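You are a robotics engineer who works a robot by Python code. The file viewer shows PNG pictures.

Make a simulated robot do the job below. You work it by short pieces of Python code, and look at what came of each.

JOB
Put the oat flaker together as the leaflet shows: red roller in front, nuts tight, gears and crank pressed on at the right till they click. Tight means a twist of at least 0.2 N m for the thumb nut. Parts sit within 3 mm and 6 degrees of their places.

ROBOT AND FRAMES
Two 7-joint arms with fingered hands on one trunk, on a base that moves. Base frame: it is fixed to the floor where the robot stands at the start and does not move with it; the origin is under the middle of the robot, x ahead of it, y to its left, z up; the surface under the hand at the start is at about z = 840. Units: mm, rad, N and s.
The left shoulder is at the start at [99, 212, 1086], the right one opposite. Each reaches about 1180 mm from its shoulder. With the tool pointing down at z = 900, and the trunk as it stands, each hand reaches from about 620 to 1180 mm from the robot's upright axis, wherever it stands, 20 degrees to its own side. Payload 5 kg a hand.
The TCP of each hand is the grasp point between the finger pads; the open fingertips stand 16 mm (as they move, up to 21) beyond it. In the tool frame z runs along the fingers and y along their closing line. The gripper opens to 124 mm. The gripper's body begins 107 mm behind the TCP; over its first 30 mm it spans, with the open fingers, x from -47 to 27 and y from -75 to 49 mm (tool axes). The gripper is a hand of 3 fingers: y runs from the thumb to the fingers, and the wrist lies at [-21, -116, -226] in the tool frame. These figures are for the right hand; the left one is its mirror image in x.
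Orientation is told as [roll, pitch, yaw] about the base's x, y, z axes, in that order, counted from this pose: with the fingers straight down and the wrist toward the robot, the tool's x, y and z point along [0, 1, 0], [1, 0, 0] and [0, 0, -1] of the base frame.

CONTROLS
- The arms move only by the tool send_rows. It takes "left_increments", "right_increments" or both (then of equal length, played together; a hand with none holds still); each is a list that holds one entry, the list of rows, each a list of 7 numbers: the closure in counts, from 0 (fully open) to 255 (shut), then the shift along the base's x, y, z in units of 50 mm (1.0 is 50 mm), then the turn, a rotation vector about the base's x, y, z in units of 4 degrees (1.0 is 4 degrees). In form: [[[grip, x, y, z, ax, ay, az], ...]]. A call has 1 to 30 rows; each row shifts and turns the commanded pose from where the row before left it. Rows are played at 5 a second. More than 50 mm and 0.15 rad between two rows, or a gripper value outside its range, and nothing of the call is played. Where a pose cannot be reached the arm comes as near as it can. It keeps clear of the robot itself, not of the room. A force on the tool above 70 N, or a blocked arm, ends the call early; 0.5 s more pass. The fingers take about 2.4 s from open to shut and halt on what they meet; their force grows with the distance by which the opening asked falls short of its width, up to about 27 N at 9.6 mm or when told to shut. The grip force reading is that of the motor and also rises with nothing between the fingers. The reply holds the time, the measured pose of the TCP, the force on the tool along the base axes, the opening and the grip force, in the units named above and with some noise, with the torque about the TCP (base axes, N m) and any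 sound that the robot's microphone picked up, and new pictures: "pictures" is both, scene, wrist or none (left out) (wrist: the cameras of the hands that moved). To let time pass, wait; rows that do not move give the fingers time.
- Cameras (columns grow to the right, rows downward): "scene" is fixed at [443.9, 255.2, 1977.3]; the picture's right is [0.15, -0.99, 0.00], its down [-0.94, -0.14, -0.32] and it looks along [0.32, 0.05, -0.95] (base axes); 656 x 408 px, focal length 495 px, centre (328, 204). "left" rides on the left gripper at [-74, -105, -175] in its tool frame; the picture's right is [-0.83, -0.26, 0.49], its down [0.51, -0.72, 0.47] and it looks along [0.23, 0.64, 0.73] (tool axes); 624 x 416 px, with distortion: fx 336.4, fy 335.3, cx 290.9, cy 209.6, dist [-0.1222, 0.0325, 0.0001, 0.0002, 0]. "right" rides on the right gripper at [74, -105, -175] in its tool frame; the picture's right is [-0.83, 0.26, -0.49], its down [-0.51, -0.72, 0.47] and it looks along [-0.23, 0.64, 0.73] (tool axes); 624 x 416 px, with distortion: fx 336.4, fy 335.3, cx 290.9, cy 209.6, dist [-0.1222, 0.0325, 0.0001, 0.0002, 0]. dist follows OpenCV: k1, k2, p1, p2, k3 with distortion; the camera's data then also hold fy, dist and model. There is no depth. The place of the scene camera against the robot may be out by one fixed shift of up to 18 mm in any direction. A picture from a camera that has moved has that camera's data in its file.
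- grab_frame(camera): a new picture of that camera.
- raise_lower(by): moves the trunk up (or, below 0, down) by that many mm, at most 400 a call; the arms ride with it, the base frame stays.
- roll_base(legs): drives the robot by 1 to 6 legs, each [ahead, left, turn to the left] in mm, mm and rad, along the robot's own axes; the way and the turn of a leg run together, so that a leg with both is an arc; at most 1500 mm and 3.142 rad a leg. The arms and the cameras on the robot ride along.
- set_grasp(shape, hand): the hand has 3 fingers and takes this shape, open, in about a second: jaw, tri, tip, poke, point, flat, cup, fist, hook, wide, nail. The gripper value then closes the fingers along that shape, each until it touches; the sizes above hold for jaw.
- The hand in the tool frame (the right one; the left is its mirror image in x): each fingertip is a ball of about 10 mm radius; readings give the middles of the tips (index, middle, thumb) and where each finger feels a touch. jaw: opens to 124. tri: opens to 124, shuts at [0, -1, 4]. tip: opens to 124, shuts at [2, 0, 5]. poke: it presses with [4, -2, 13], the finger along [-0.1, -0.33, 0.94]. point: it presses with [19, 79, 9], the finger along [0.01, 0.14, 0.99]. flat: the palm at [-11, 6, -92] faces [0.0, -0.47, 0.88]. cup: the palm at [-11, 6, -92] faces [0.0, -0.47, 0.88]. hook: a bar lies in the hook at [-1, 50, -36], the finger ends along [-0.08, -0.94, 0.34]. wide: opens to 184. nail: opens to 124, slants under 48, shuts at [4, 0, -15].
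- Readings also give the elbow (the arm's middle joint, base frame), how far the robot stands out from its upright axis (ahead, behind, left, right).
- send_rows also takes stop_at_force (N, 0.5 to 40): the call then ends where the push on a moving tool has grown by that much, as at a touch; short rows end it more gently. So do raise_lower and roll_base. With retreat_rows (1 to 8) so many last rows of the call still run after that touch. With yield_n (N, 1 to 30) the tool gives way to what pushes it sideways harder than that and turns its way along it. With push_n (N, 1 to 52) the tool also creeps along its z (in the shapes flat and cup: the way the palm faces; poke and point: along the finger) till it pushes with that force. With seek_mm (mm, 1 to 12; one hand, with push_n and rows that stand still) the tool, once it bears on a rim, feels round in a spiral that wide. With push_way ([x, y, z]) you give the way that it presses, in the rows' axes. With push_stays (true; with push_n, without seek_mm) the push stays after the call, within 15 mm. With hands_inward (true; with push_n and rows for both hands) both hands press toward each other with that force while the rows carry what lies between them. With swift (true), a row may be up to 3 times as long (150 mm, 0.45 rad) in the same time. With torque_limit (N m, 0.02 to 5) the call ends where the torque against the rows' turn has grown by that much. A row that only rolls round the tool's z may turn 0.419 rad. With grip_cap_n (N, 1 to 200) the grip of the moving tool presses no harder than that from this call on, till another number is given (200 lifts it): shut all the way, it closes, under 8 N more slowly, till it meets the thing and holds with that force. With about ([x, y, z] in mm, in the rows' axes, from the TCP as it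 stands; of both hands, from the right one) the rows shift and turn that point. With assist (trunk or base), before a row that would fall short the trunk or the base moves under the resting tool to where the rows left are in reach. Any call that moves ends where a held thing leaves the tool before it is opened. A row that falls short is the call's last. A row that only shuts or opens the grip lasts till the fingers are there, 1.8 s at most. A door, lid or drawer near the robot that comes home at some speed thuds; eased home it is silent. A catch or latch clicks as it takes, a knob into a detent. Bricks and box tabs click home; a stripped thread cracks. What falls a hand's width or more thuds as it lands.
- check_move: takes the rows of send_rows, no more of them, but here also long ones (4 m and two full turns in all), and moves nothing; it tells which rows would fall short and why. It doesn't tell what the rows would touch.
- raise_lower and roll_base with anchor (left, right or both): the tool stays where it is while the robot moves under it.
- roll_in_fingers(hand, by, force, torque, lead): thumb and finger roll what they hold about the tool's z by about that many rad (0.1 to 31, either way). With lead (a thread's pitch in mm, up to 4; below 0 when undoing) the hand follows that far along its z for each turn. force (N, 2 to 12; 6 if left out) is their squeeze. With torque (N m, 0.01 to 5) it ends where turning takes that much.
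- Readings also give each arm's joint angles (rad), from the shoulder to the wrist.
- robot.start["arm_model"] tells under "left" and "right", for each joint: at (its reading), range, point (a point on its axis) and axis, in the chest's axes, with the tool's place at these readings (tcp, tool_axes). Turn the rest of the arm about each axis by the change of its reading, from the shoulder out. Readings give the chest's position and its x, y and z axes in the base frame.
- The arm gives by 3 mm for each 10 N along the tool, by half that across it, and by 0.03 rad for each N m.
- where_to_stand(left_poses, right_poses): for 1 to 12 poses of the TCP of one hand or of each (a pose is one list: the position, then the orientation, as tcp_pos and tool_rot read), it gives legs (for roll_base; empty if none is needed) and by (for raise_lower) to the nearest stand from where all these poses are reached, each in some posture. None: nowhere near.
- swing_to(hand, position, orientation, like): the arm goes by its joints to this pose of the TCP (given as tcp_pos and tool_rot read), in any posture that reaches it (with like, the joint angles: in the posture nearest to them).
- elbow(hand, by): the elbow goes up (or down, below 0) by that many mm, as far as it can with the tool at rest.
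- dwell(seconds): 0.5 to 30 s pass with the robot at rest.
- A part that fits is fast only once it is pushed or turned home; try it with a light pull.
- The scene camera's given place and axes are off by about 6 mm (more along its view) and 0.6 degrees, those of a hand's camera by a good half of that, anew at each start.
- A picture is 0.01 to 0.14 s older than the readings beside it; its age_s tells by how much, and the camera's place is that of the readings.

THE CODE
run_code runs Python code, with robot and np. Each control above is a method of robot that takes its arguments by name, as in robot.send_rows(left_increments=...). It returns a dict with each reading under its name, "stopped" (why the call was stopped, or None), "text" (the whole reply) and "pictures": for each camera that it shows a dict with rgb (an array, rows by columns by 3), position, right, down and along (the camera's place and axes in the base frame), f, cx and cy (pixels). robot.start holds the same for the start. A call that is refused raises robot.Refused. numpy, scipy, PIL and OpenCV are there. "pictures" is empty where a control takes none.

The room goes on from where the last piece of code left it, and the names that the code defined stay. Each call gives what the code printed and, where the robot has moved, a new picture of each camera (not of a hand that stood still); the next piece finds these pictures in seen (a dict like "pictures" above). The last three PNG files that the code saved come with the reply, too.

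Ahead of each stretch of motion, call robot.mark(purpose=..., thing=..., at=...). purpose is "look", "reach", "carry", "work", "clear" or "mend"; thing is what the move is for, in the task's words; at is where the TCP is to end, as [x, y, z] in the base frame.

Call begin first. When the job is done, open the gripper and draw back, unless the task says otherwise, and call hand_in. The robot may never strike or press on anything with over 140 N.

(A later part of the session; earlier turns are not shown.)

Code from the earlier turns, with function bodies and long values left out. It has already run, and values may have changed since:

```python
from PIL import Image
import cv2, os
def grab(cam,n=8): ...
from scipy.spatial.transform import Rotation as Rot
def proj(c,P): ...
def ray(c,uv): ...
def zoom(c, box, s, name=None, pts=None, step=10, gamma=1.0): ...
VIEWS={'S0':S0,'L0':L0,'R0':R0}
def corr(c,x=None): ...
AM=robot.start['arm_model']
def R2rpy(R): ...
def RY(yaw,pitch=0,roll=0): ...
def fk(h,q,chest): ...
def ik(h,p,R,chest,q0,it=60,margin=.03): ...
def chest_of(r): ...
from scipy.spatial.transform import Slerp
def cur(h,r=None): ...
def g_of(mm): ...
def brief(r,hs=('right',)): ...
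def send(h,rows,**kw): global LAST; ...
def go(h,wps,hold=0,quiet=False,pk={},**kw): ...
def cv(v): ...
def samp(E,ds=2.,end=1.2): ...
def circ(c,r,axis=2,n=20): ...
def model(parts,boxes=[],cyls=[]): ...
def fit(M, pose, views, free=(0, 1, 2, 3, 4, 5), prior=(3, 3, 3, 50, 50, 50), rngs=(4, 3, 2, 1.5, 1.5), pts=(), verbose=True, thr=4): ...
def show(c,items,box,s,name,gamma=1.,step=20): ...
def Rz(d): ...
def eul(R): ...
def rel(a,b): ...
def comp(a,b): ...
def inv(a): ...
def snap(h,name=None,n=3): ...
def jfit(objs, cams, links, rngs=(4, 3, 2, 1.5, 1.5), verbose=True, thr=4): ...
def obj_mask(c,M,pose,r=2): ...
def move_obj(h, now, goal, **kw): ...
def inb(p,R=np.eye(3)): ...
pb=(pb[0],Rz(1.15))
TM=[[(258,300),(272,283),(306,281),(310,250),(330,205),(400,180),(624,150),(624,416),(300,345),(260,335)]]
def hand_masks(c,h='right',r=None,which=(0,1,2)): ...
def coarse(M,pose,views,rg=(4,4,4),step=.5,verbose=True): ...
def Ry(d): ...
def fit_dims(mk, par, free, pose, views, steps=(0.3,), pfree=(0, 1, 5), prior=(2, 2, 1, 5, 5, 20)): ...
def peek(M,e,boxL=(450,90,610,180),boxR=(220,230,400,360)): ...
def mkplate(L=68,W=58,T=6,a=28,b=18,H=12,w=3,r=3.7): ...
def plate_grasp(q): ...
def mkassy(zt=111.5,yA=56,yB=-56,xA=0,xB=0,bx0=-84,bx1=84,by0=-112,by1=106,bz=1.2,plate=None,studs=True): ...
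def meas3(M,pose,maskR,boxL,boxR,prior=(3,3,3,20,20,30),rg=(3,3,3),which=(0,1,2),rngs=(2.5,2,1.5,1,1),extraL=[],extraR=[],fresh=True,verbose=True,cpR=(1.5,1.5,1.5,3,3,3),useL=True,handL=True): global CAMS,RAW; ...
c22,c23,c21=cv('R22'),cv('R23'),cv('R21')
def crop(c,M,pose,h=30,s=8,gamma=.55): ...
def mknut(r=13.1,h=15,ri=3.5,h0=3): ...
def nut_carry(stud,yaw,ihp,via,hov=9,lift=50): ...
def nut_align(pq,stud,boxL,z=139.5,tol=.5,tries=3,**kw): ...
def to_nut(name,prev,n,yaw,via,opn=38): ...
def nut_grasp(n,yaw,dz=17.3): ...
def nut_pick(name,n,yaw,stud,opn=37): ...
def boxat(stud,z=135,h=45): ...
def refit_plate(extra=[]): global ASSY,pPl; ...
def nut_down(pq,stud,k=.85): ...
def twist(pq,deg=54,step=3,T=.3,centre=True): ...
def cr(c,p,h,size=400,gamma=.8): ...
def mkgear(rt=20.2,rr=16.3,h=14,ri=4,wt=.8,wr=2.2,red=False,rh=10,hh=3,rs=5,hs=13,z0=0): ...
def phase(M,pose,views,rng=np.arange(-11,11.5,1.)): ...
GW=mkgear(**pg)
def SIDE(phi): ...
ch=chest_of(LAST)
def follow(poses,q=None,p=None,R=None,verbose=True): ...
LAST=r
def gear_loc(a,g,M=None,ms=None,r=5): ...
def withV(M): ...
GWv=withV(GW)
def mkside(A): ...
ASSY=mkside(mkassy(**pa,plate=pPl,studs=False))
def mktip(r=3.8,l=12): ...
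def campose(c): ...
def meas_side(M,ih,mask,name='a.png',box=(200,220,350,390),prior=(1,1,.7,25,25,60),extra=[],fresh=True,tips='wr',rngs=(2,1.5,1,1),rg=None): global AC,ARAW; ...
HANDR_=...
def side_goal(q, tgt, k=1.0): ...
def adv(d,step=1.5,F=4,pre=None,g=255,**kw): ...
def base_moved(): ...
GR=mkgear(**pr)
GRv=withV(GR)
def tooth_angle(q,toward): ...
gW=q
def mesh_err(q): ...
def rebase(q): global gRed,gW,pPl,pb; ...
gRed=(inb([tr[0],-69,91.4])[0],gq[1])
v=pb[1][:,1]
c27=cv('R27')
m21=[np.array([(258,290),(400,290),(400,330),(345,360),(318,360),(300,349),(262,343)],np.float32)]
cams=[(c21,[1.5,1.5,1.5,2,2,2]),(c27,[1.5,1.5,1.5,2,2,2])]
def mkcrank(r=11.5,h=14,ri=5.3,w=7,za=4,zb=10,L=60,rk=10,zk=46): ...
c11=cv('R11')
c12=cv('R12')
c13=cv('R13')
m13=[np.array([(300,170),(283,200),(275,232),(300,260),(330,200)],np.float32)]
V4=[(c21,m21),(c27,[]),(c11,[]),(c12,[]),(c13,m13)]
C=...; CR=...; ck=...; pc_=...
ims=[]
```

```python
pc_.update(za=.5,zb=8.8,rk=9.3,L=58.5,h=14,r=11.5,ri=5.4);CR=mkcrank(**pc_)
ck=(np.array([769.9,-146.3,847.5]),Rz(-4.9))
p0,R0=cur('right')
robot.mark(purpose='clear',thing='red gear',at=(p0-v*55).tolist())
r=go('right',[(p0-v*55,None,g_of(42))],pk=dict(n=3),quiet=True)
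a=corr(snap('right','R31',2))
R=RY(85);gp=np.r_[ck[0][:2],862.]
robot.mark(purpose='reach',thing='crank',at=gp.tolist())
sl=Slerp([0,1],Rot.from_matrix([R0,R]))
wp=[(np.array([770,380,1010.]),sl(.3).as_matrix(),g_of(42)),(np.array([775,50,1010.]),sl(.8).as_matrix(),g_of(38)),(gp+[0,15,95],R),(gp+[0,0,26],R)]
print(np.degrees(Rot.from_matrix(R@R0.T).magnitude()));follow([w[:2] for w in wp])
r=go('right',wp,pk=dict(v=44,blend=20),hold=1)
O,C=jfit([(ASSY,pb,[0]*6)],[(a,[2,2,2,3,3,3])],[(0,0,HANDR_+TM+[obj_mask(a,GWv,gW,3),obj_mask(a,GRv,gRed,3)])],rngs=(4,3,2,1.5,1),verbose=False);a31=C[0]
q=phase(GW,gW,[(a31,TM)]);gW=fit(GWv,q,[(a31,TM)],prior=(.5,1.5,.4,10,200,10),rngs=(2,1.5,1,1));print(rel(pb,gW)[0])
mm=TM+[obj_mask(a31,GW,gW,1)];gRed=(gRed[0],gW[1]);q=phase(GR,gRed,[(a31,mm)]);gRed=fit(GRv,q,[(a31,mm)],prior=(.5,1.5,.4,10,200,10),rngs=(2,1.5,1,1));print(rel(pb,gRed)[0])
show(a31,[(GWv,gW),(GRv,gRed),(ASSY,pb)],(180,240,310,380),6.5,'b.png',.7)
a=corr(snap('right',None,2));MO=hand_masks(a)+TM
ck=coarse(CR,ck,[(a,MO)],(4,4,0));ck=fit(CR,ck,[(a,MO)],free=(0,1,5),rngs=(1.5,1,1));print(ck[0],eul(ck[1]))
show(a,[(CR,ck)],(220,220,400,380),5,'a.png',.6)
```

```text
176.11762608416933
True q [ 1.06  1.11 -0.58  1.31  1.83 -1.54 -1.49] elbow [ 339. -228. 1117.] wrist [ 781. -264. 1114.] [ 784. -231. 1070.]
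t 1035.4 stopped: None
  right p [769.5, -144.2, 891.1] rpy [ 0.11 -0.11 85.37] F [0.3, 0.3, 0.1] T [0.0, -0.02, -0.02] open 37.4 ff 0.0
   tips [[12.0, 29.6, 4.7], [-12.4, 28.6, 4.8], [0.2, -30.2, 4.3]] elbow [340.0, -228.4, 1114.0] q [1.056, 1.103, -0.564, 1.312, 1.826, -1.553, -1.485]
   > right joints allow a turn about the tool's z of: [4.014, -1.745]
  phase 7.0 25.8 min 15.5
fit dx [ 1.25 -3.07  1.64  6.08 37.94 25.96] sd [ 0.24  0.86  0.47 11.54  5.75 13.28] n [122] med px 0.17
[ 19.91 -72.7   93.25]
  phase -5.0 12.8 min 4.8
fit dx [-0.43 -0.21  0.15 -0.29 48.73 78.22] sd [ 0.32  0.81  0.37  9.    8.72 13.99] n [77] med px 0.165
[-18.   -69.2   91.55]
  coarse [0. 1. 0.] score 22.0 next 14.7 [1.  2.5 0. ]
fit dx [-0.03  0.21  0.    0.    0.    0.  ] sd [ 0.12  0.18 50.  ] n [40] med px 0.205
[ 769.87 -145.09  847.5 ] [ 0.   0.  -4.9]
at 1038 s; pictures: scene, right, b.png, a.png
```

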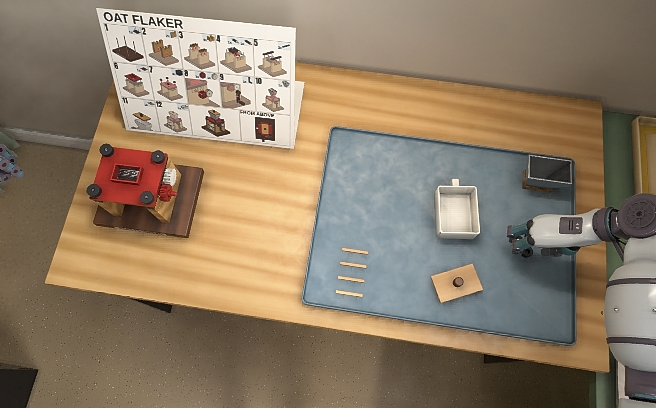

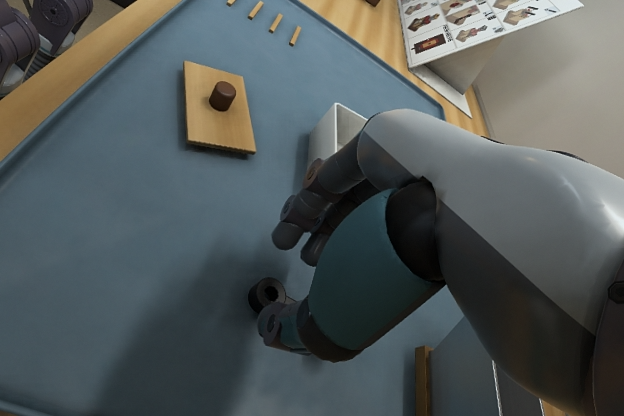

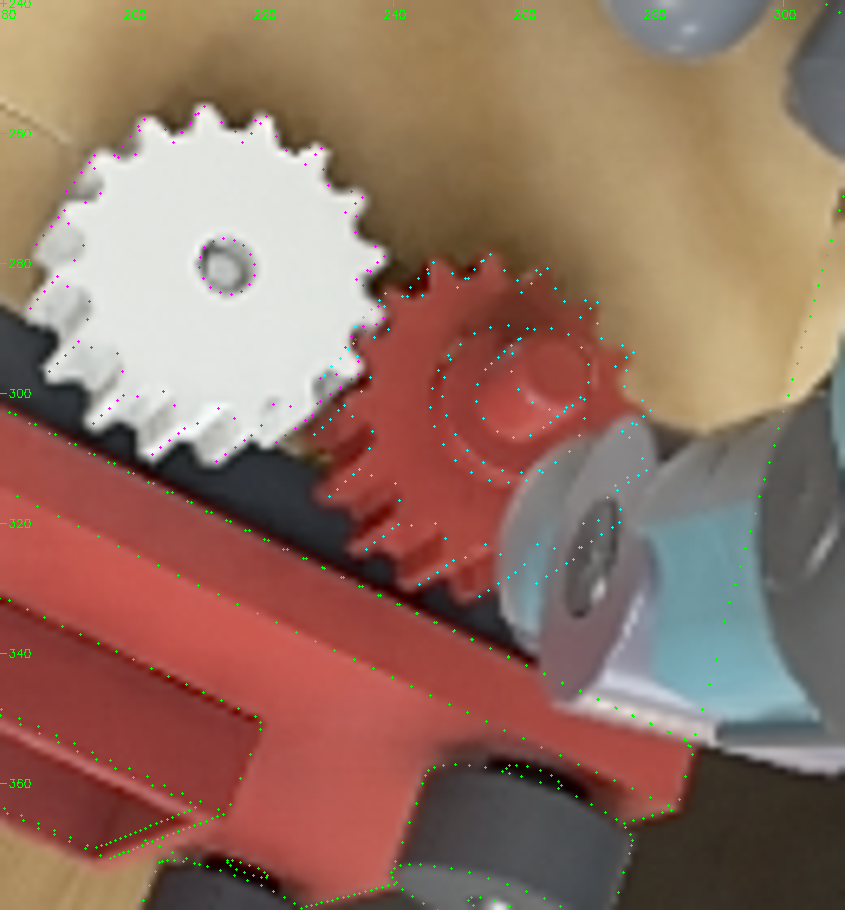

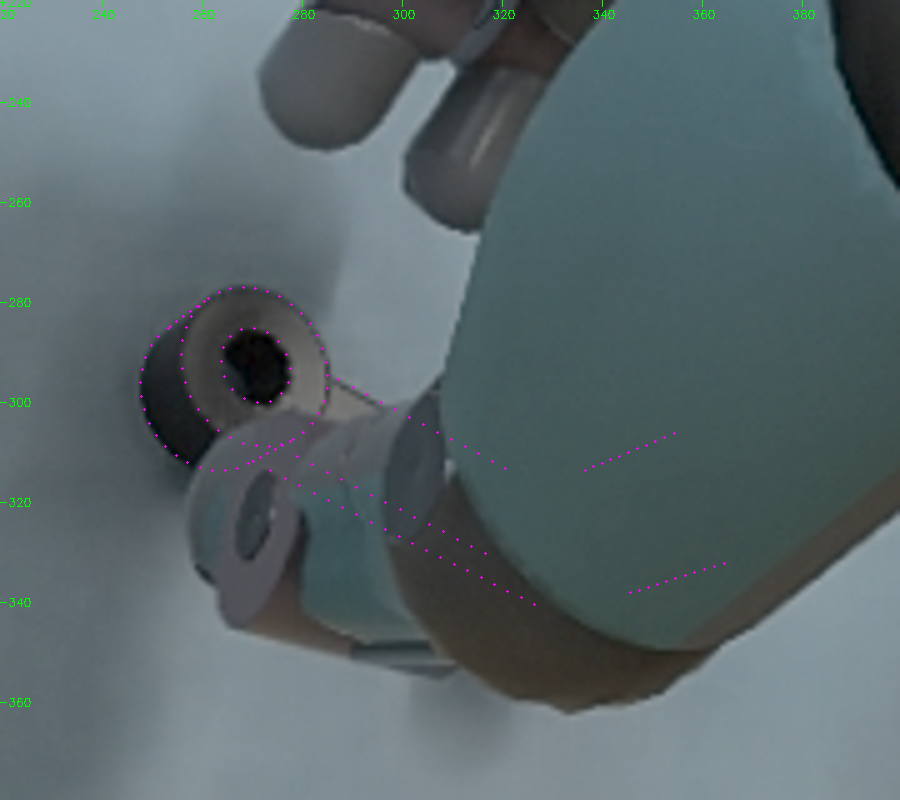

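```python
def on_axis(c,uv,x,z):
    o=rel(pb,(c['position'],np.eye(3)))[0];d=pb[1].T@ray(c,uv);t=((x-o[0])*d[0]+(z-o[2])*d[2])/(d[0]**2+d[2]**2);return o+t*d
print('white face centre',on_axis(a31,proj(a31,(gW[0]+gW[1][:,2]*14)[None])[0],18.3,91.6),'red face centre',on_axis(a31,proj(a31,(gRed[0]+gRed[1][:,2]*14)[None])[0],-17.7,91.6))
R=RY(85.1);gp=np.r_[ck[0][:2],862.3]-R@[0,-.5,0]
r=go('right',[(gp+[0,0,8],R,g_of(35))],pk=dict(n=2),quiet=True)
r=go('right',[(gp-[0,0,2.5],R,g_of(35))],pk=dict(n=5),stop_at_force=2.5,quiet=True);print(r['stopped'],r['right_force'],r['right_tcp_pos'],r.get('right_touch'),r['right_fingertips'])
a=corr(snap('right',None,1));MO=hand_masks(a)+TM
q=coarse(CR,ck,[(a,MO)],(4,4,0));q=fit(CR,q,[(a,MO)],free=(0,1,2),prior=(1,1,1,1,1,100),rngs=(1.5,1,1));h=rel(cur('right'),q)[0];print('hub in tool',h)
show(a,[(CR,q)],(220,210,440,380),4,'a.png',.6)
```

```text
white face centre [ 19.11 -82.46  91.34] red face centre [-17.25 -82.6   91.3 ]
stopped in row 5 (right hand): the force on the tool changed by as much as was asked; the commanded pose now lies on the row's line, as far along as the tool got [0.1, 0.0, 0.3] [768.9, -145.7, 861.6] None [[11.4, 27.5, 5.2], [-13.6, 26.6, 4.6], [-0.3, -29.2, 3.9]]
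  coarse [-0.5 -0.5  0. ] score 20.1 next 11.9 [ 0.  -2.5  0. ]
fit dx [-0.11 -0.24  0.23  0.    0.    0.  ] sd [0.35 0.52 0.83] n [38] med px 0.12
hub in tool [-0.37 -0.1  13.87]
at 1043 s; pictures: scene, right, a.png
```

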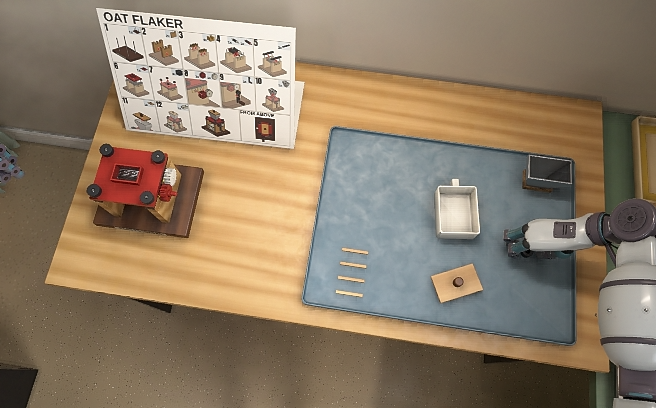

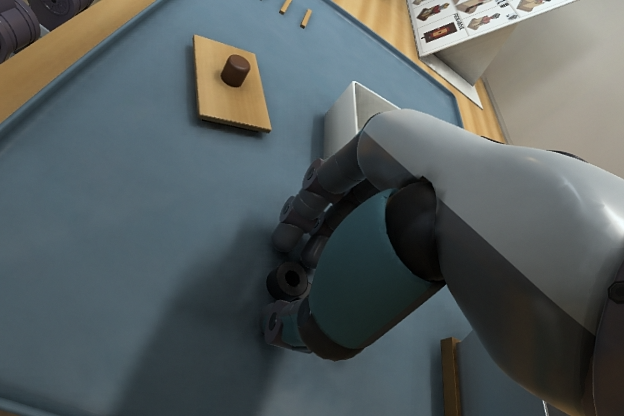

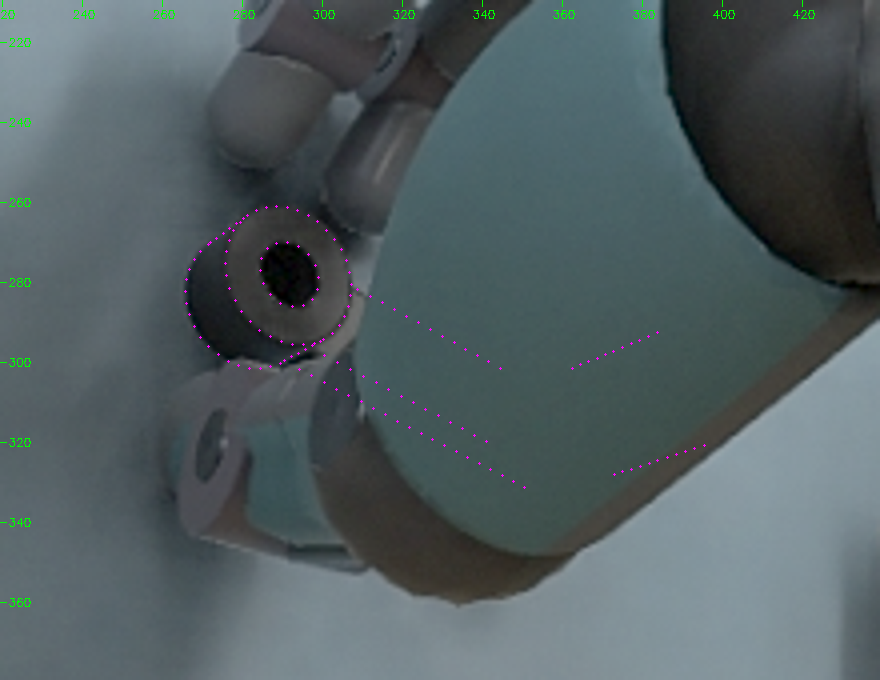

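```python
r=send('right',[[255,0,0,0,0,0,0],[255,0,0,0,0,0,0]],grip_cap_n=12);brief(r)
robot.mark(purpose='carry',thing='crank',at=inb([-18,-101,91.4])[0].tolist())
ih0=rel(cur('right'),q)
r=go('right',[(cur('right')[0]+[0,0,25],None,255)],pk=dict(n=3),hold=2);
a=corr(snap('right',None,2));Image.fromarray(zoom(a,(240,220,440,370),4.5,gamma=.5)).save('a.png')
s=corr(grab('scene',2));show(s,[(CR,comp(cur('right'),ih0))],(490,200,580,280),10,'b.png',.7)
```

```text
t 1046.2 stopped: None
  right p [769.0, -145.7, 861.4] rpy [ 0.   -0.06 85.26] F [-0.3, -0.2, -0.8] T [-0.01, 0.01, 0.02] open 16.0 ff 9.1
   tips [[10.9, 17.0, 5.1], [-12.0, 16.6, 5.2], [0.0, -19.1, 3.0]] elbow [340.3, -225.3, 1106.0] q [1.047, 1.094, -0.593, 1.286, 1.827, -1.518, -1.522]
   > left_mean force: [0.2, 0.28, 0.12]
   > right_mean force: [-0.14, 0.02, 0.71]
   > right_touch: [[6.8, 10.6, 5.0], [-9.0, 9.8, 6.1], [-0.2, -9.3, 3.7]]
   > right joints allow a turn about the tool's z of: [4.014, -1.745]
t 1047.8 stopped: None
  right p [769.4, -145.9, 887.1] rpy [ 0.   -0.06 85.26] F [-0.7, 0.5, -0.5] T [0.02, 0.02, 0.04] open 14.8 ff 10.6
   tips [[12.2, 15.9, 5.3], [-12.8, 16.9, 5.1], [0.0, -18.4, 3.5]] elbow [339.2, -228.8, 1113.3] q [1.063, 1.108, -0.579, 1.309, 1.834, -1.545, -1.492]
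   > left_mean force: [-0.02, 0.2, -0.07]
   > right_mean force: [-0.29, -0.07, -0.44]
   > right_touch: [[7.2, 11.1, 5.5], [-9.6, 10.1, 5.2], [0.0, -10.1, 3.9]]
   > right joints allow a turn about the tool's z of: [4.014, -1.745]
at 1049 s; pictures: scene, right, a.png, b.png
```

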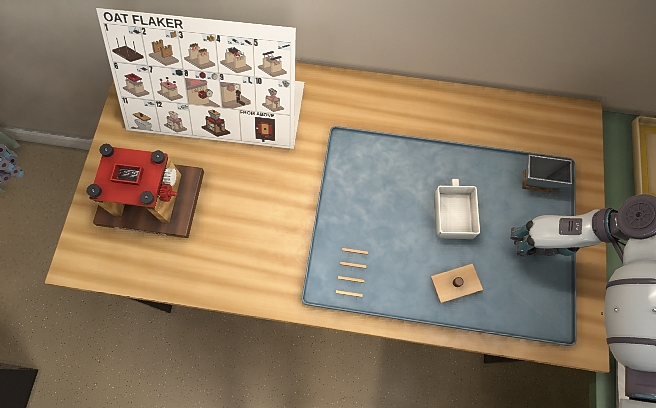

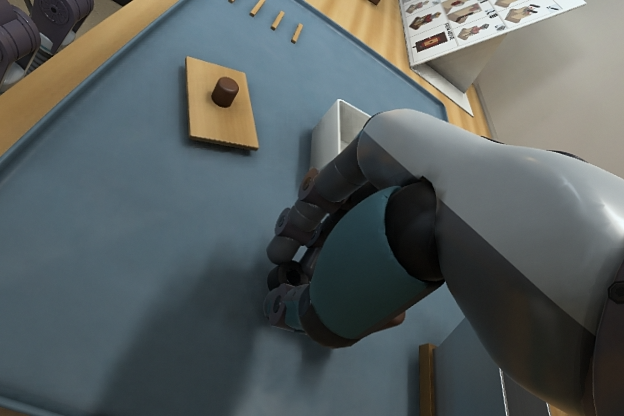

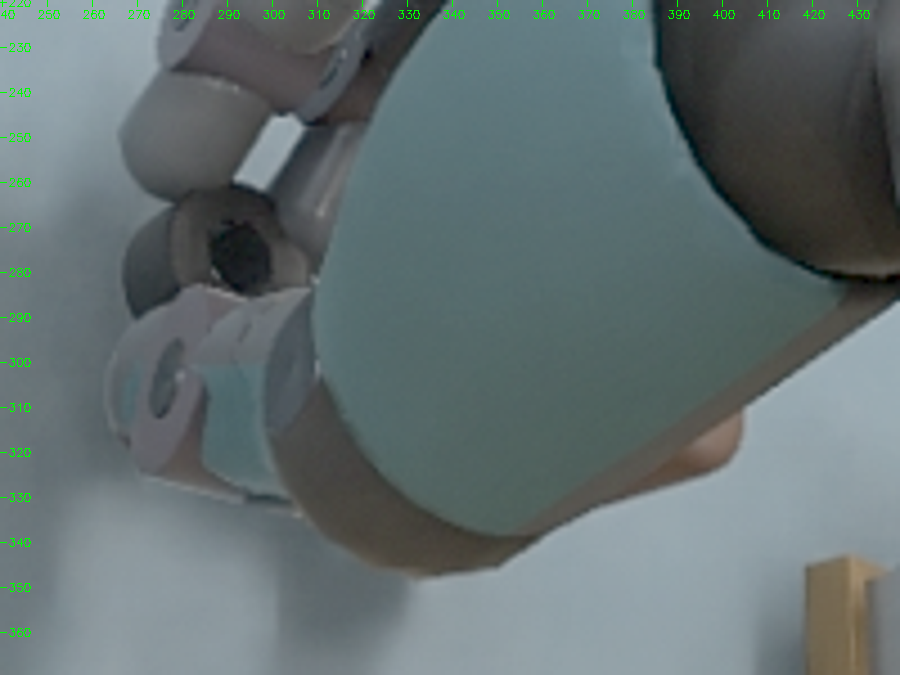

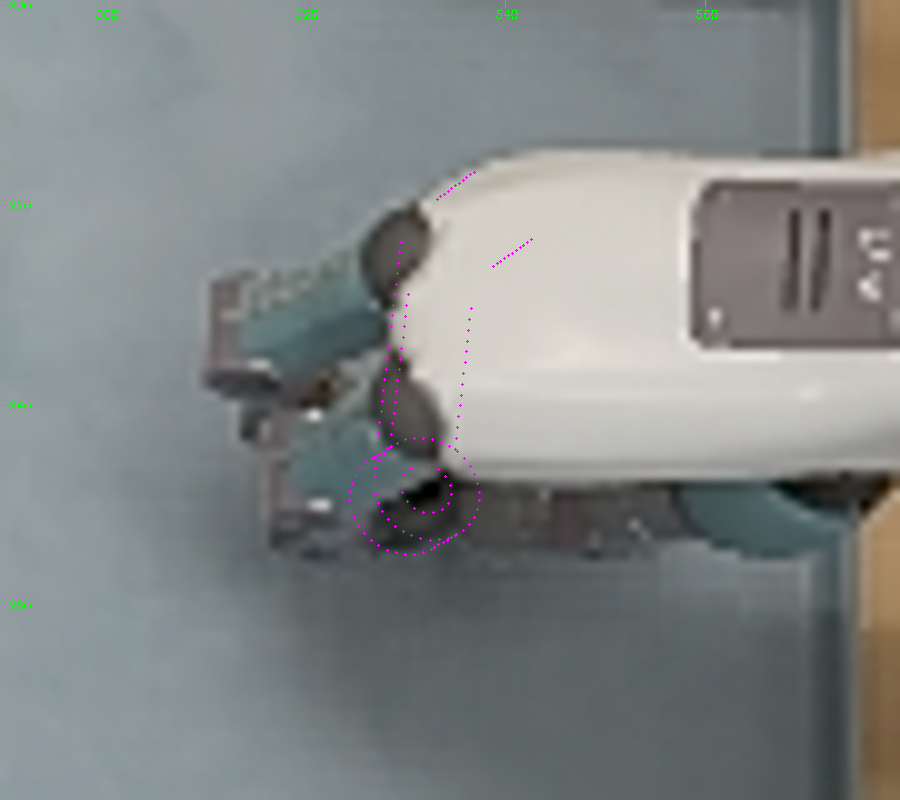

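```python
def mkcrank2(zk=46,rk=9.3,L=58.5,**kw):
    M=mkcrank(**dict(pc_,zk=zk,rk=rk,L=L));P,T=circ(np.array([L,0,zk-1.2]),rk-.5,2,28)
    return dict(M,P=np.r_[M['P'],P],T=np.r_[M['T'],T])
pk_=fit_dims(mkcrank2,dict(zk=46,rk=9.3,L=58.5),['zk','rk','L'],(np.array([769.9,-146.3,847.6]),Rz(-4.9)),V4[:4],pfree=(0,1),prior=(1.5,1.5,1,1,1,1))
CR=mkcrank2(**pk_)
MC=[np.array([(266,258),(262,245),(275,205),(460,190),(460,290),(404,311),(375,331),(358,344),(335,350),(300,340),(262,330),(259,300),(268,289),(282,281),(304,282),(306,277),(299,262),(288,259),(278,264)],np.float32)]
q=comp(cur('right'),ih0)
for pit in (0,5,10):
    q0=(q[0],q[1]@Ry(pit));q1=fit(CR,q0,[(a,MC)],prior=(1.5,1.5,1,60,120,80),rngs=(4,3,2,1.5,1));print(rel(cur('right'),q1)[0],eul(q1[1]))
show(a,[(CR,q1)],(250,240,420,350),5.5,'a.png',.5)
```

```text
{'zk': np.float64(46.54), 'rk': np.float64(9.82), 'L': np.float64(58.59)} [[770.5, -146.3, 847.6], [770.5, -146.5, 847.6], [769.4, -146.2, 847.6], [769.6, -146.2, 847.6]]
fit dx [  0.     1.21  -0.11 -16.08  44.09 -59.68] sd [ 0.39  0.54  0.69 18.64 16.9  11.48] n [44] med px 0.1
[-0.17  1.09 13.78] [-1.21  2.4  -8.35]
fit dx [ -0.01   1.18  -0.08 -25.15 -41.16 -57.4 ] sd [ 0.38  0.54  0.68 19.   16.72 11.09] n [46] med px 0.105
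[-0.16  1.05 13.75] [-1.16  2.49 -8.27]
fit dx [  -0.04    1.13   -0.02  -37.46 -126.96  -56.57] sd [ 0.38  0.54  0.68 19.25 16.71 10.82] n [47] med px 0.11
[-0.13  1.   13.69] [-1.3   2.53 -8.29]
at 1049 s; pictures: a.png
```

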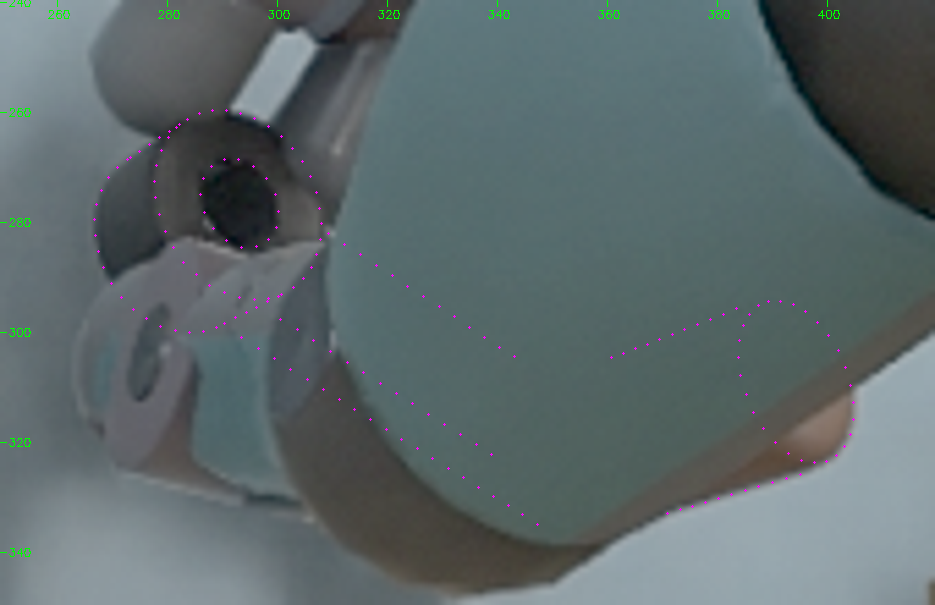

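```python
ihC=rel(cur('right'),q1)
Rc=pb[1]@np.array([[0,0,-1],[1,0,0],[0,-1,0]],float).T;print(np.linalg.det(Rc))
def crank_pose(y,phi=0): return inb([-17.5,y,91.8])[0],Rot.from_rotvec(v*np.radians(phi)).as_matrix()@Rc
p0,R0=cur('right')
for phi in (0,15,30):
    tp,tR=comp(crank_pose(-138,phi),inv(ihC));sl=Slerp([0,1],Rot.from_matrix([R0,tR]))
    wp=[(p0+[0,10,70],R0),(np.array([765,150,1020.]),sl(.3).as_matrix()),(tp+[0,-90,30],sl(.9).as_matrix()),(tp,tR)]
    print(phi,tp,np.degrees(R2rpy(tR)))
    for k in (2,3,4): qq=follow(wp[:k])
    follow([comp(crank_pose(-86,0),inv(ihC))],qq,tp,tR)
```

```text
1.0000000000000002
0 [752.16 580.08 957.54] [87.47 -3.54 -0.56]
True q [ 1.1   0.98 -0.57  1.7   2.01 -1.3  -0.58] elbow [ 379. -196. 1084.] wrist [ 785.  -47. 1180.] [ 789.   -1. 1150.]
True q [ 0.88  0.67 -0.86  1.97  1.27 -0.22  0.86] elbow [376. -83. 942.] wrist [662. 252. 987.] [691. 299. 985.]
True q [ 0.65  0.31 -0.68  1.9   0.88 -0.33  1.05] elbow [315.  65. 839.] wrist [635. 355. 939.] [669. 398. 939.]
True q [ 0.64  0.19 -0.69  1.86  0.78 -0.37  1.06] elbow [314. 123. 827.] wrist [634. 407. 939.] [668. 451. 939.]
15 [752.38 580.08 957.86] [87.15 11.45 -0.58]
True q [ 1.13  0.98 -0.59  1.7   1.98 -1.32 -0.49] elbow [ 384. -195. 1088.] wrist [ 789.  -43. 1185.] [ 793.    2. 1153.]
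True q [ 0.87  0.65 -0.81  2.    1.08 -0.43  1.26] elbow [377. -77. 938.] wrist [ 663.  253. 1014.] [ 690.  300. 1004.]
True q [ 0.69  0.33 -0.7   1.95  0.69 -0.53  1.49] elbow [331.  57. 848.] wrist [635. 355. 971.] [667. 398. 962.]
True q [ 0.71  0.27 -0.79  1.86  0.6  -0.29  1.33] elbow [342.  88. 843.] wrist [634. 407. 939.] [668. 451. 939.]
30 [752.67 580.09 958.12] [86.8  26.45 -0.7 ]
True q [ 1.16  0.97 -0.62  1.69  1.94 -1.35 -0.39] elbow [ 392. -193. 1092.] wrist [ 794.  -37. 1190.] [ 798.    7. 1157.]
True q [ 0.94  0.66 -0.84  2.02  1.07 -0.58  1.52] elbow [396. -83. 955.] wrist [ 670.  255. 1040.] [ 695.  301. 1023.]
True q [ 0.79  0.39 -0.78  1.98  0.68 -0.68  1.82] elbow [369.  31. 872.] wrist [ 642.  355. 1002.] [671. 399. 985.]
True q [ 0.76  0.32 -0.86  1.86  0.42 -0.26  1.56] elbow [361.  68. 856.] wrist [634. 407. 939.] [668. 451. 939.]
at 1049 s; pictures: none, as the robot has not moved
```

```python
def swivel(q,p,R,dz):
    q=np.array(q);z0=fk('right',q,ch)[2][3][2]
    for i in range(200):
        P,Q,pts,ax=fk('right',q,ch);J=np.r_[np.cross(ax,P-pts).T/300,ax.T];n=np.linalg.svd(J)[2][-1]
        ge=np.array([np.cross(ax[k],pts[3]-pts[k])[2] if k<3 else 0 for k in range(7)])@n
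        if (pts[3][2]-z0)*np.sign(dz)>=abs(dz) or abs(ge)<15: break
        q2,ok=ik('right',p,R,ch,q+n*np.sign(ge*dz)*.03)
        if not ok: break
        q=q2
    return q
def clear_forearm(q):
    pts=fk('right',q,ch)[2];e,w=pts[3],pts[5];out=[]
    for t in np.linspace(0.15,1,18):
        c=e+(w-e)*t;rad=75 if .3<t<.8 else 55;top=856
        out.append((np.hypot(max(0,538-c[0]),c[2]-top) if c[2]>top else 538-c[0])-rad)
    return round(min(out),0)
ch=chest_of(LAST)
tp,tR=comp(crank_pose(-138,0),inv(ihC));sl=Slerp([0,1],Rot.from_matrix([R0,tR]))
wp=[(p0+[0,10,70],R0),(np.array([765,150,1020.]),sl(.3).as_matrix()),(tp+[0,-90,30],sl(.9).as_matrix()),(tp,tR)]
for dz in (0,80,140,200):
    q0=swivel(LAST['right_joint angles'],p0,R0,dz) if dz else np.array(LAST['right_joint angles']);print(dz,q0.round(2),fk('right',q0,ch)[2][3].round(0))
    qq=follow(wp,q0,p0,R0);q3=follow([comp(crank_pose(-86,0),inv(ihC))],qq,tp,tR);print('   clearance',clear_forearm(qq),clear_forearm(q3))
```

```text
0 [ 1.06  1.11 -0.58  1.31  1.83 -1.54 -1.49] [ 341. -228. 1115.]
True q [ 0.65  0.31 -0.68  1.91  0.87 -0.34  1.06] elbow [315.  66. 838.] wrist [635. 355. 939.] [669. 398. 939.]
True q [ 0.64  0.19 -0.69  1.86  0.77 -0.37  1.06] elbow [314. 123. 825.] wrist [634. 407. 939.] [668. 451. 939.]
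   clearance -25.0 -29.0
80 [ 1.46  1.24 -1.22  1.31  2.11 -1.35 -1.58] [ 346. -250. 1197.]
True q [ 1.02  0.57 -1.19  1.91  2.53  0.24 -0.27] elbow [432. -39. 944.] wrist [635. 355. 939.] [669. 399. 939.]
True q [ 1.06  0.47 -1.24  1.86  2.54  0.3  -0.29] elbow [455.   2. 936.] wrist [634. 407. 939.] [668. 451. 939.]
   clearance 9.0 7.0
140 [ 1.9   1.24 -1.84  1.31  2.32 -1.22 -1.67] [ 362. -251. 1256.]
True q [ 0.95  0.54 -1.1   1.91  2.76  0.21 -0.55] elbow [413. -28. 923.] wrist [635. 355. 939.] [669. 398. 939.]
True q [ 0.97  0.44 -1.13  1.86  2.75  0.26 -0.57] elbow [430.  15. 912.] wrist [634. 407. 939.] [668. 451. 939.]
   clearance 1.0 -5.0
200 [ 2.27  1.16 -2.4   1.31  2.58 -1.12 -1.81] [ 388. -238. 1316.]
True q [ 0.95  0.54 -1.1   1.91  2.76  0.21 -0.55] elbow [413. -28. 923.] wrist [635. 355. 939.] [669. 398. 939.]
True q [ 0.97  0.44 -1.13  1.86  2.75  0.26 -0.57] elbow [430.  15. 912.] wrist [634. 407. 939.] [668. 451. 939.]
   clearance 1.0 -5.0
at 1049 s; pictures: none, as the robot has not moved
```

```python
fp,fR=comp(crank_pose(-86,0),inv(ihC));rg=AM['right']['rg']
rs=np.random.RandomState(0);sols=[]
for i in range(300):
    q0=rg[:,0]+rs.rand(7)*(rg[:,1]-rg[:,0]);qq,ok=ik('right',fp,fR,ch,q0,it=80)
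    if ok: sols.append((fk('right',qq,ch)[2][3],qq))
sols.sort(key=lambda s:(s[1][5]>0,s[0][2]));last=None
for e,qq in sols:
    if e[2]<900 or e[1]>350: continue
    if last is not None and abs(e[2]-last[0])<22 and (qq[5]>0)==last[1]: continue
    last=(e[2],qq[5]>0);print(e.round(0),qq.round(2),'margin',np.minimum(qq-rg[:,0],rg[:,1]-qq).min().round(2),'clear',clear_forearm(qq))
```

```text
[420.  21. 902.] [ 0.94  0.43 -1.09  1.86 -0.28 -0.25  2.43] margin 0.57 clear -10.0
[444.   7. 925.] [ 1.02  0.46 -1.19  1.86 -0.52 -0.28  2.73] margin 0.27 clear 1.0
[466.  -3. 948.] [ 1.1   0.49 -1.29  1.86 -0.67 -0.33  2.96] margin 0.05 clear 10.0
[ 516.  -15. 1008.] [ 1.3   0.52 -1.53  1.86 -0.88 -0.46 -2.97] margin 0.03 clear 22.0
[ 543.  -14. 1044.] [ 1.41  0.51 -1.67  1.86 -0.92 -0.55 -2.83] margin 0.17 clear 28.0
[ 561.  -10. 1070.] [ 1.49  0.5  -1.76  1.86 -0.94 -0.61 -2.75] margin 0.25 clear 28.0
[ 583.   -0. 1105.] [ 1.6   0.48 -1.89  1.86 -0.95 -0.69 -2.65] margin 0.35 clear 28.0
[ 599.   11. 1134.] [ 1.68  0.45 -1.99  1.86 -0.95 -0.76 -2.58] margin 0.42 clear 28.0
[ 615.   26. 1165.] [ 1.76  0.41 -2.1   1.86 -0.94 -0.83 -2.51] margin 0.47 clear 28.0
[ 628.   44. 1193.] [ 1.83  0.37 -2.19  1.86 -0.93 -0.9  -2.44] margin 0.38 clear 28.0
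[ 637.   61. 1216.] [ 1.89  0.33 -2.26  1.86 -0.91 -0.96 -2.38] margin 0.3 clear 28.0
[ 651.  101. 1259.] [ 1.99  0.23 -2.4   1.86 -0.87 -1.07 -2.28] margin 0.16 clear 28.0
[423.  19. 904.] [ 0.95  0.43 -1.1   1.86  2.83  0.25 -0.67] margin 0.03 clear -9.0
[449.   5. 930.] [ 1.04  0.47 -1.21  1.86  2.59  0.29 -0.35] margin 0.28 clear 3.0
[493. -11. 979.] [ 1.2   0.51 -1.41  1.86  2.34  0.39  0.02] margin 0.52 clear 16.0
[ 540.  -14. 1039.] [ 1.4   0.51 -1.65  1.86  2.22  0.53  0.29] margin 0.64 clear 28.0
[ 580.   -2. 1101.] [ 1.59  0.48 -1.88  1.86  2.19  0.68  0.48] margin 0.65 clear 28.0
[ 618.   30. 1171.] [ 1.78  0.4  -2.11  1.86  2.2   0.85  0.65] margin 0.45 clear 28.0
[ 643.   74. 1232.] [ 1.93  0.3  -2.31  1.86  2.24  1.    0.8 ] margin 0.25 clear 28.0
[ 651.  104. 1263.] [ 2.    0.23 -2.41  1.86  2.27  1.08  0.87] margin 0.15 clear 28.0
[ 657.  146. 1296.] [ 2.08  0.13 -2.52  1.86  2.32  1.18  0.97] margin 0.04 clear 28.0
at 1049 s; pictures: none, as the robot has not moved
```

```python
pl=p0+[0,5,90]
qs=follow([(pl,R0)])
ep,eR=comp(crank_pose(-150,0),inv(ihC));ep=ep+[0,0,15]
qe,ok=ik('right',ep,eR,ch,[1.66,0.58,-1.93,1.9,2.19,0.72,0.55]);print(ok,qe.round(2),fk('right',qe,ch)[2][3].round(0))
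for t in np.linspace(0,1,11):
    qq=qs+(qe-qs)*t;P,Q,pts,_=fk('right',qq,ch);c_=comp((P,Q),ihC);lo=(c_[0]+CR['P']@c_[1].T)[:,2].min()
    print(round(t,1),P.round(0),'crank low',lo.round(0),'tool z',Q[:,2].round(2),'elbow',pts[3].round(0),'wrist',pts[5].round(0),'cam',(P+Q@[74,-105,-175]).round(0))
```

```text
True q [ 1.15  1.15 -0.55  1.38  1.87 -1.63 -1.38] elbow [ 342. -238. 1144.] wrist [ 781. -258. 1203.] [ 784. -225. 1159.]
True [ 1.66  0.6  -1.94  1.94  2.12  0.67  0.58] [ 566.  -54. 1138.]
0.0 [ 769. -141.  977.] crank low 961.0 tool z [ 0.  0. -1.] elbow [ 342. -238. 1144.] wrist [ 781. -258. 1203.] cam [ 687. -240. 1152.]
0.1 [814. -51. 950.] crank low 933.0 tool z [ 0.01  0.07 -1.  ] elbow [ 366. -224. 1132.] wrist [ 806. -185. 1166.] cam [ 716. -149. 1118.]
0.2 [848.  44. 932.] crank low 911.0 tool z [ 0.01  0.18 -0.98] elbow [ 390. -209. 1122.] wrist [ 822. -109. 1133.] cam [ 738.  -55. 1091.]
0.3 [869. 141. 922.] crank low 896.0 tool z [ 0.    0.3  -0.95] elbow [ 414. -192. 1115.] wrist [ 828.  -33. 1104.] cam [ 751.   37. 1072.]
0.4 [877. 235. 921.] crank low 887.0 tool z [-0.    0.44 -0.9 ] elbow [ 438. -174. 1111.] wrist [ 824.   42. 1077.] cam [ 755.  124. 1062.]
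0.5 [873. 324. 925.] crank low 883.0 tool z [-0.02  0.58 -0.81] elbow [ 462. -156. 1109.] wrist [ 810.  113. 1053.] cam [ 750.  203. 1057.]
0.6 [859. 402. 934.] crank low 884.0 tool z [-0.03  0.72 -0.7 ] elbow [ 485. -136. 1110.] wrist [ 787.  178. 1031.] cam [ 737.  271. 1056.]
0.7 [837. 467. 945.] crank low 888.0 tool z [-0.04  0.83 -0.55] elbow [ 507. -116. 1113.] wrist [ 756.  235. 1010.] cam [ 718.  325. 1057.]
0.8 [810. 517. 956.] crank low 895.0 tool z [-0.04  0.92 -0.39] elbow [ 528.  -96. 1119.] wrist [719. 282. 990.] cam [ 694.  364. 1057.]
0.9 [781. 551. 966.] crank low 903.0 tool z [-0.03  0.98 -0.22] elbow [ 548.  -75. 1127.] wrist [678. 318. 972.] cam [ 668.  388. 1054.]
1.0 [752. 568. 973.] crank low 904.0 tool z [ 0.01  1.   -0.04] elbow [ 566.  -54. 1138.] wrist [635. 343. 954.] cam [ 641.  398. 1048.]
at 1049 s; pictures: none, as the robot has not moved
```

```python
pl=p0+[-10,30,165]
qs=follow([(pl,R0)])
ep,eR=comp(crank_pose(-160,0),inv(ihC));ep=ep+[0,0,35]
qe,ok=ik('right',ep,eR,ch,[1.72,0.6,-2.0,1.94,2.12,0.7,0.6]);print(ok,qe.round(2),fk('right',qe,ch)[2][3].round(0))
lows=[]
for t in np.linspace(0,1,21):
    qq=qs+(qe-qs)*t;P,Q,pts,_=fk('right',qq,ch);c_=comp((P,Q),ihC);lows.append((round(P[0]),round(P[1]),round((c_[0]+CR['P']@c_[1].T)[:,2].min())))
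print(lows)
assert all(l[2]>950 for l in lows if l[1]<130) and all(l[2]>905 for l in lows) and all(l[0]<890 for l in lows)
r=go('right',[(p0+[0,0,50],R0,255),(pl,R0)],pk=dict(v=40,ramp=1),quiet=True)
r=robot.swing_to(hand='right',position=ep.tolist(),orientation=list(map(float,R2rpy(eR))),like=qe.tolist());LAST=r;brief(r)
```

```text
True q [ 1.22  1.18 -0.53  1.48  1.9  -1.69 -1.25] elbow [ 342. -244. 1165.] wrist [ 771. -233. 1278.] [ 774. -200. 1234.]
True [ 1.73  0.62 -1.99  1.98  2.14  0.7   0.61] [ 571.  -61. 1166.]
[(759, -116, 1036), (783, -71, 1020), (804, -25, 1006), (822, 22, 993), (836, 70, 981), (848, 118, 971), (856, 165, 962), (861, 212, 955), (863, 257, 948), (862, 300, 943), (859, 341, 939), (853, 380, 936), (845, 415, 934), (836, 446, 932), (826, 475, 931), (814, 499, 931), (802, 519, 931), (789, 535, 931), (777, 547, 931), (764, 555, 928), (752, 558, 924)]
t 1058.0 stopped: None
  right p [751.9, 558.8, 991.8] rpy [87.49 -3.5  -0.34] F [0.9, 0.3, -0.4] T [-0.01, -0.02, -0.01] open 15.1 ff 12.2
   tips [[12.2, 15.9, 5.3], [-12.2, 16.2, 5.5], [-0.5, -18.2, 3.5]] elbow [560.0, -69.4, 1145.4] q [1.672, 0.639, -1.911, 1.977, 2.15, 0.642, 0.555]
   > right_touch: [[6.9, 11.2, 5.4], [-9.0, 10.1, 4.9], [-0.2, -10.3, 3.4]]
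at 1058 s; pictures: scene, right
```

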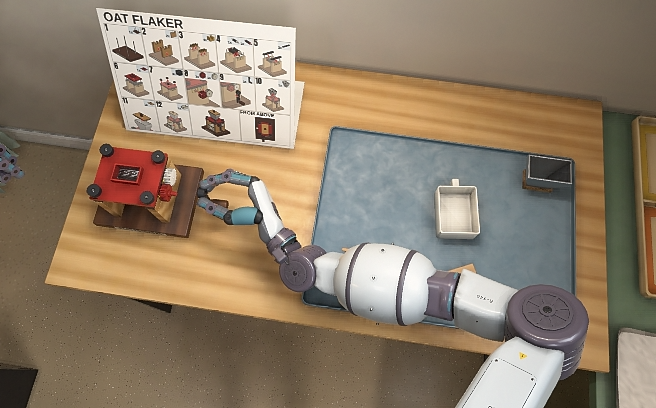

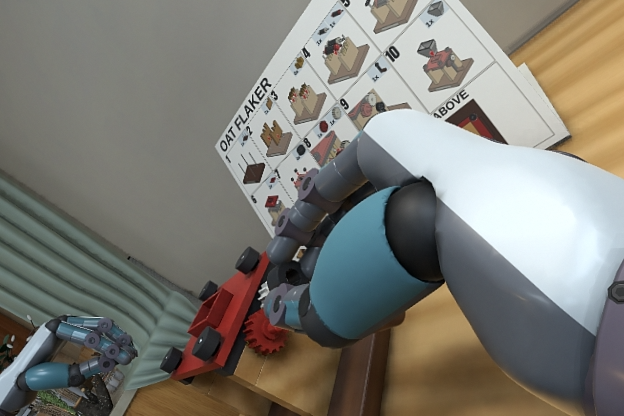

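```python
gW=(inb([18.4,-68.6,91.5])[0],gW[1]);gRed=(inb([-17.7,-68.6,91.5])[0],gRed[1])
def meas_side(M,ih,mask,name='a.png',box=(200,220,350,390),prior=(1,1,.7,25,25,60),extra=[],fresh=True,tips='',rngs=(2,1.5,1,1),rg=None):
    global AC,ARAW
    if fresh: ARAW=corr(snap('right',None,2))
    a=ARAW;T=cur('right')
    cT=dict(a);cT['position']=T[1].T@(a['position']-T[0])
    for k in ('right','down','along'): cT[k]=T[1].T@a[k]
    if rg: ih=coarse(M,ih,[(cT,mask)],rg,verbose=False)
    ih=fit(M,ih,[(cT,mask)],prior=prior,rngs=rngs,verbose=False);q=comp(T,ih)
    mk=mask+hand_masks(a)+[obj_mask(a,M,q,3)]+HANDR_
    O,C=jfit([(ASSY,pb,[0]*6)],[(a,[2,2,2,3,3,3])],[(0,0,mk+[obj_mask(a,m,p,3) for m,p in extra])],rngs=(4,3,2,1.5,1),verbose=False)
    AC=C[0];q=comp(campose(AC),rel(campose(a),q));qb=rel(pb,q);ax=qb[1][:,2]
    print('in hand',ih[0],'| in base',qb[0],'axis tilt x,z (deg)',np.degrees(-ax[[0,2]]).round(2),'arm',np.degrees(np.arctan2(qb[1][0,0],-qb[1][2,0])).round(1))
    show(AC,[(M,q),(ASSY,pb)]+extra,box,900/(box[2]-box[0]),name,.6)
    return q,ih
cq,ihC=meas_side(CR,ihC,MC,extra=[(GRv,gRed),(GWv,gW)],box=(150,230,420,416),prior=(1,1,.7,40,40,60))
mm=MC+hand_masks(AC)+[obj_mask(AC,CR,cq,1)]
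q=phase(GR,gRed,[(AC,mm)]);q=fit(GRv,q,[(AC,mm)],prior=(1,.7,1,10,200,10),rngs=(2,1.5,1,1));print(rel(pb,q)[0])
show(AC,[(GRv,q)],(230,295,305,365),11,'b.png',.6)
```

```text
in hand [ 0.21  1.08 13.51] | in base [ -18.57 -159.11  127.72] axis tilt x,z (deg) [0.21 0.01] arm -0.6
  phase -1.0 16.9 min 4.3
fit dx [ -0.46   0.25   0.75   5.08 -56.76  -5.46] sd [ 0.42  0.75  0.36 12.64 11.36 13.7 ] n [81] med px 0.23
[-18.16 -68.35  92.25]
at 1061 s; pictures: a.png, b.png
```

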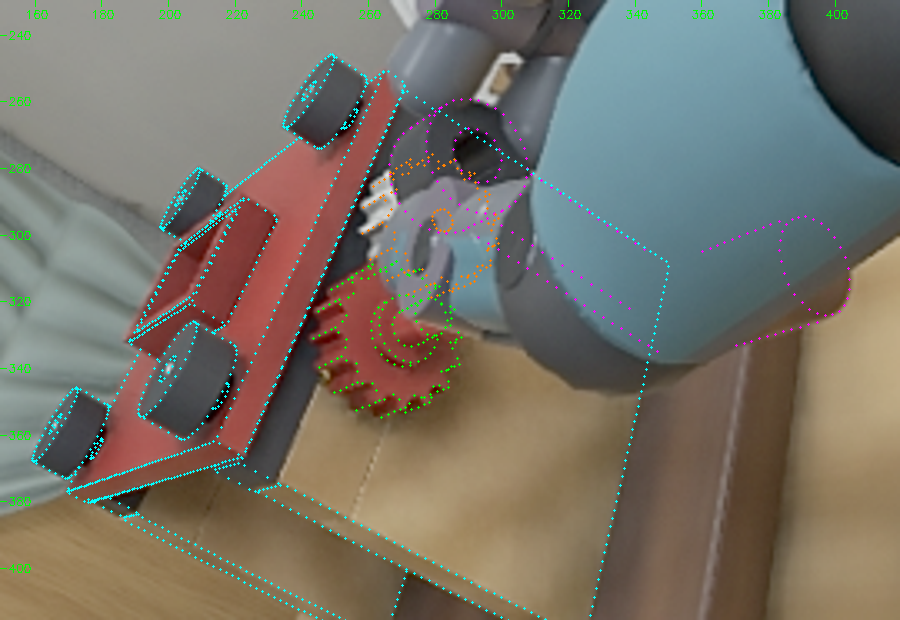

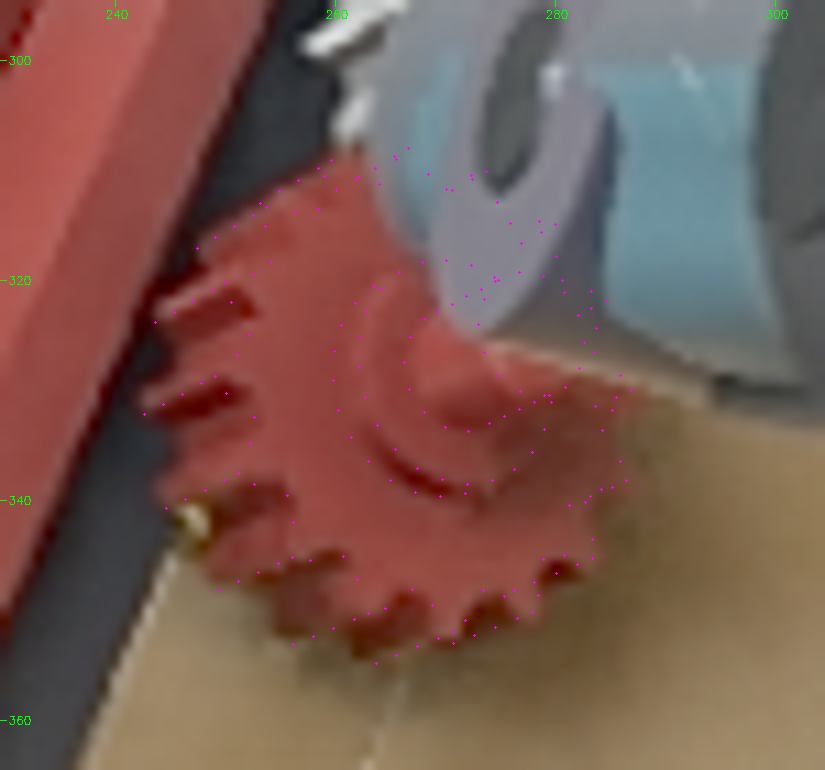

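```python
g1=inb([-17.9,-128,94])[0],Rc;g2=inb([-17.9,-103.5,92.0])[0],Rc
r=go('right',[move_obj('right',cq,g1),move_obj('right',cq,g2)],pk=dict(n=6,ramp=1,blend=8),hold=1)
print('clear',clear_forearm(np.array(r['right_joint angles'])))
cq,ihC=meas_side(CR,ihC,MC,extra=[(GRv,gRed),(GWv,gW)],box=(150,190,420,400),prior=(1,1,.7,40,40,60))
```

```text
t 1064.6 stopped: None
  right p [753.2, 611.9, 956.4] rpy [87.66 -3.95 -0.23] F [0.5, 0.3, -0.5] T [0.02, 0.04, -0.01] open 14.9 ff 11.7
   tips [[12.0, 15.1, 5.2], [-12.2, 16.2, 5.5], [-0.5, -18.2, 3.5]] elbow [578.5, -15.9, 1113.5] q [1.618, 0.51, -1.916, 1.873, 2.138, 0.689, 0.545]
   > right_touch: [[6.5, 10.9, 4.9], [-9.1, 10.0, 4.3], [0.2, -9.8, 3.3]]
   > right joints allow a turn about the tool's z of: [3.316, -6.283]
clear 27.0
in hand [-0.03  0.85 13.4 ] | in base [ -17.4  -104.7    91.78] axis tilt x,z (deg) [ 0.23 -0.26] arm -0.1
at 1065 s; pictures: scene, right, a.png
```

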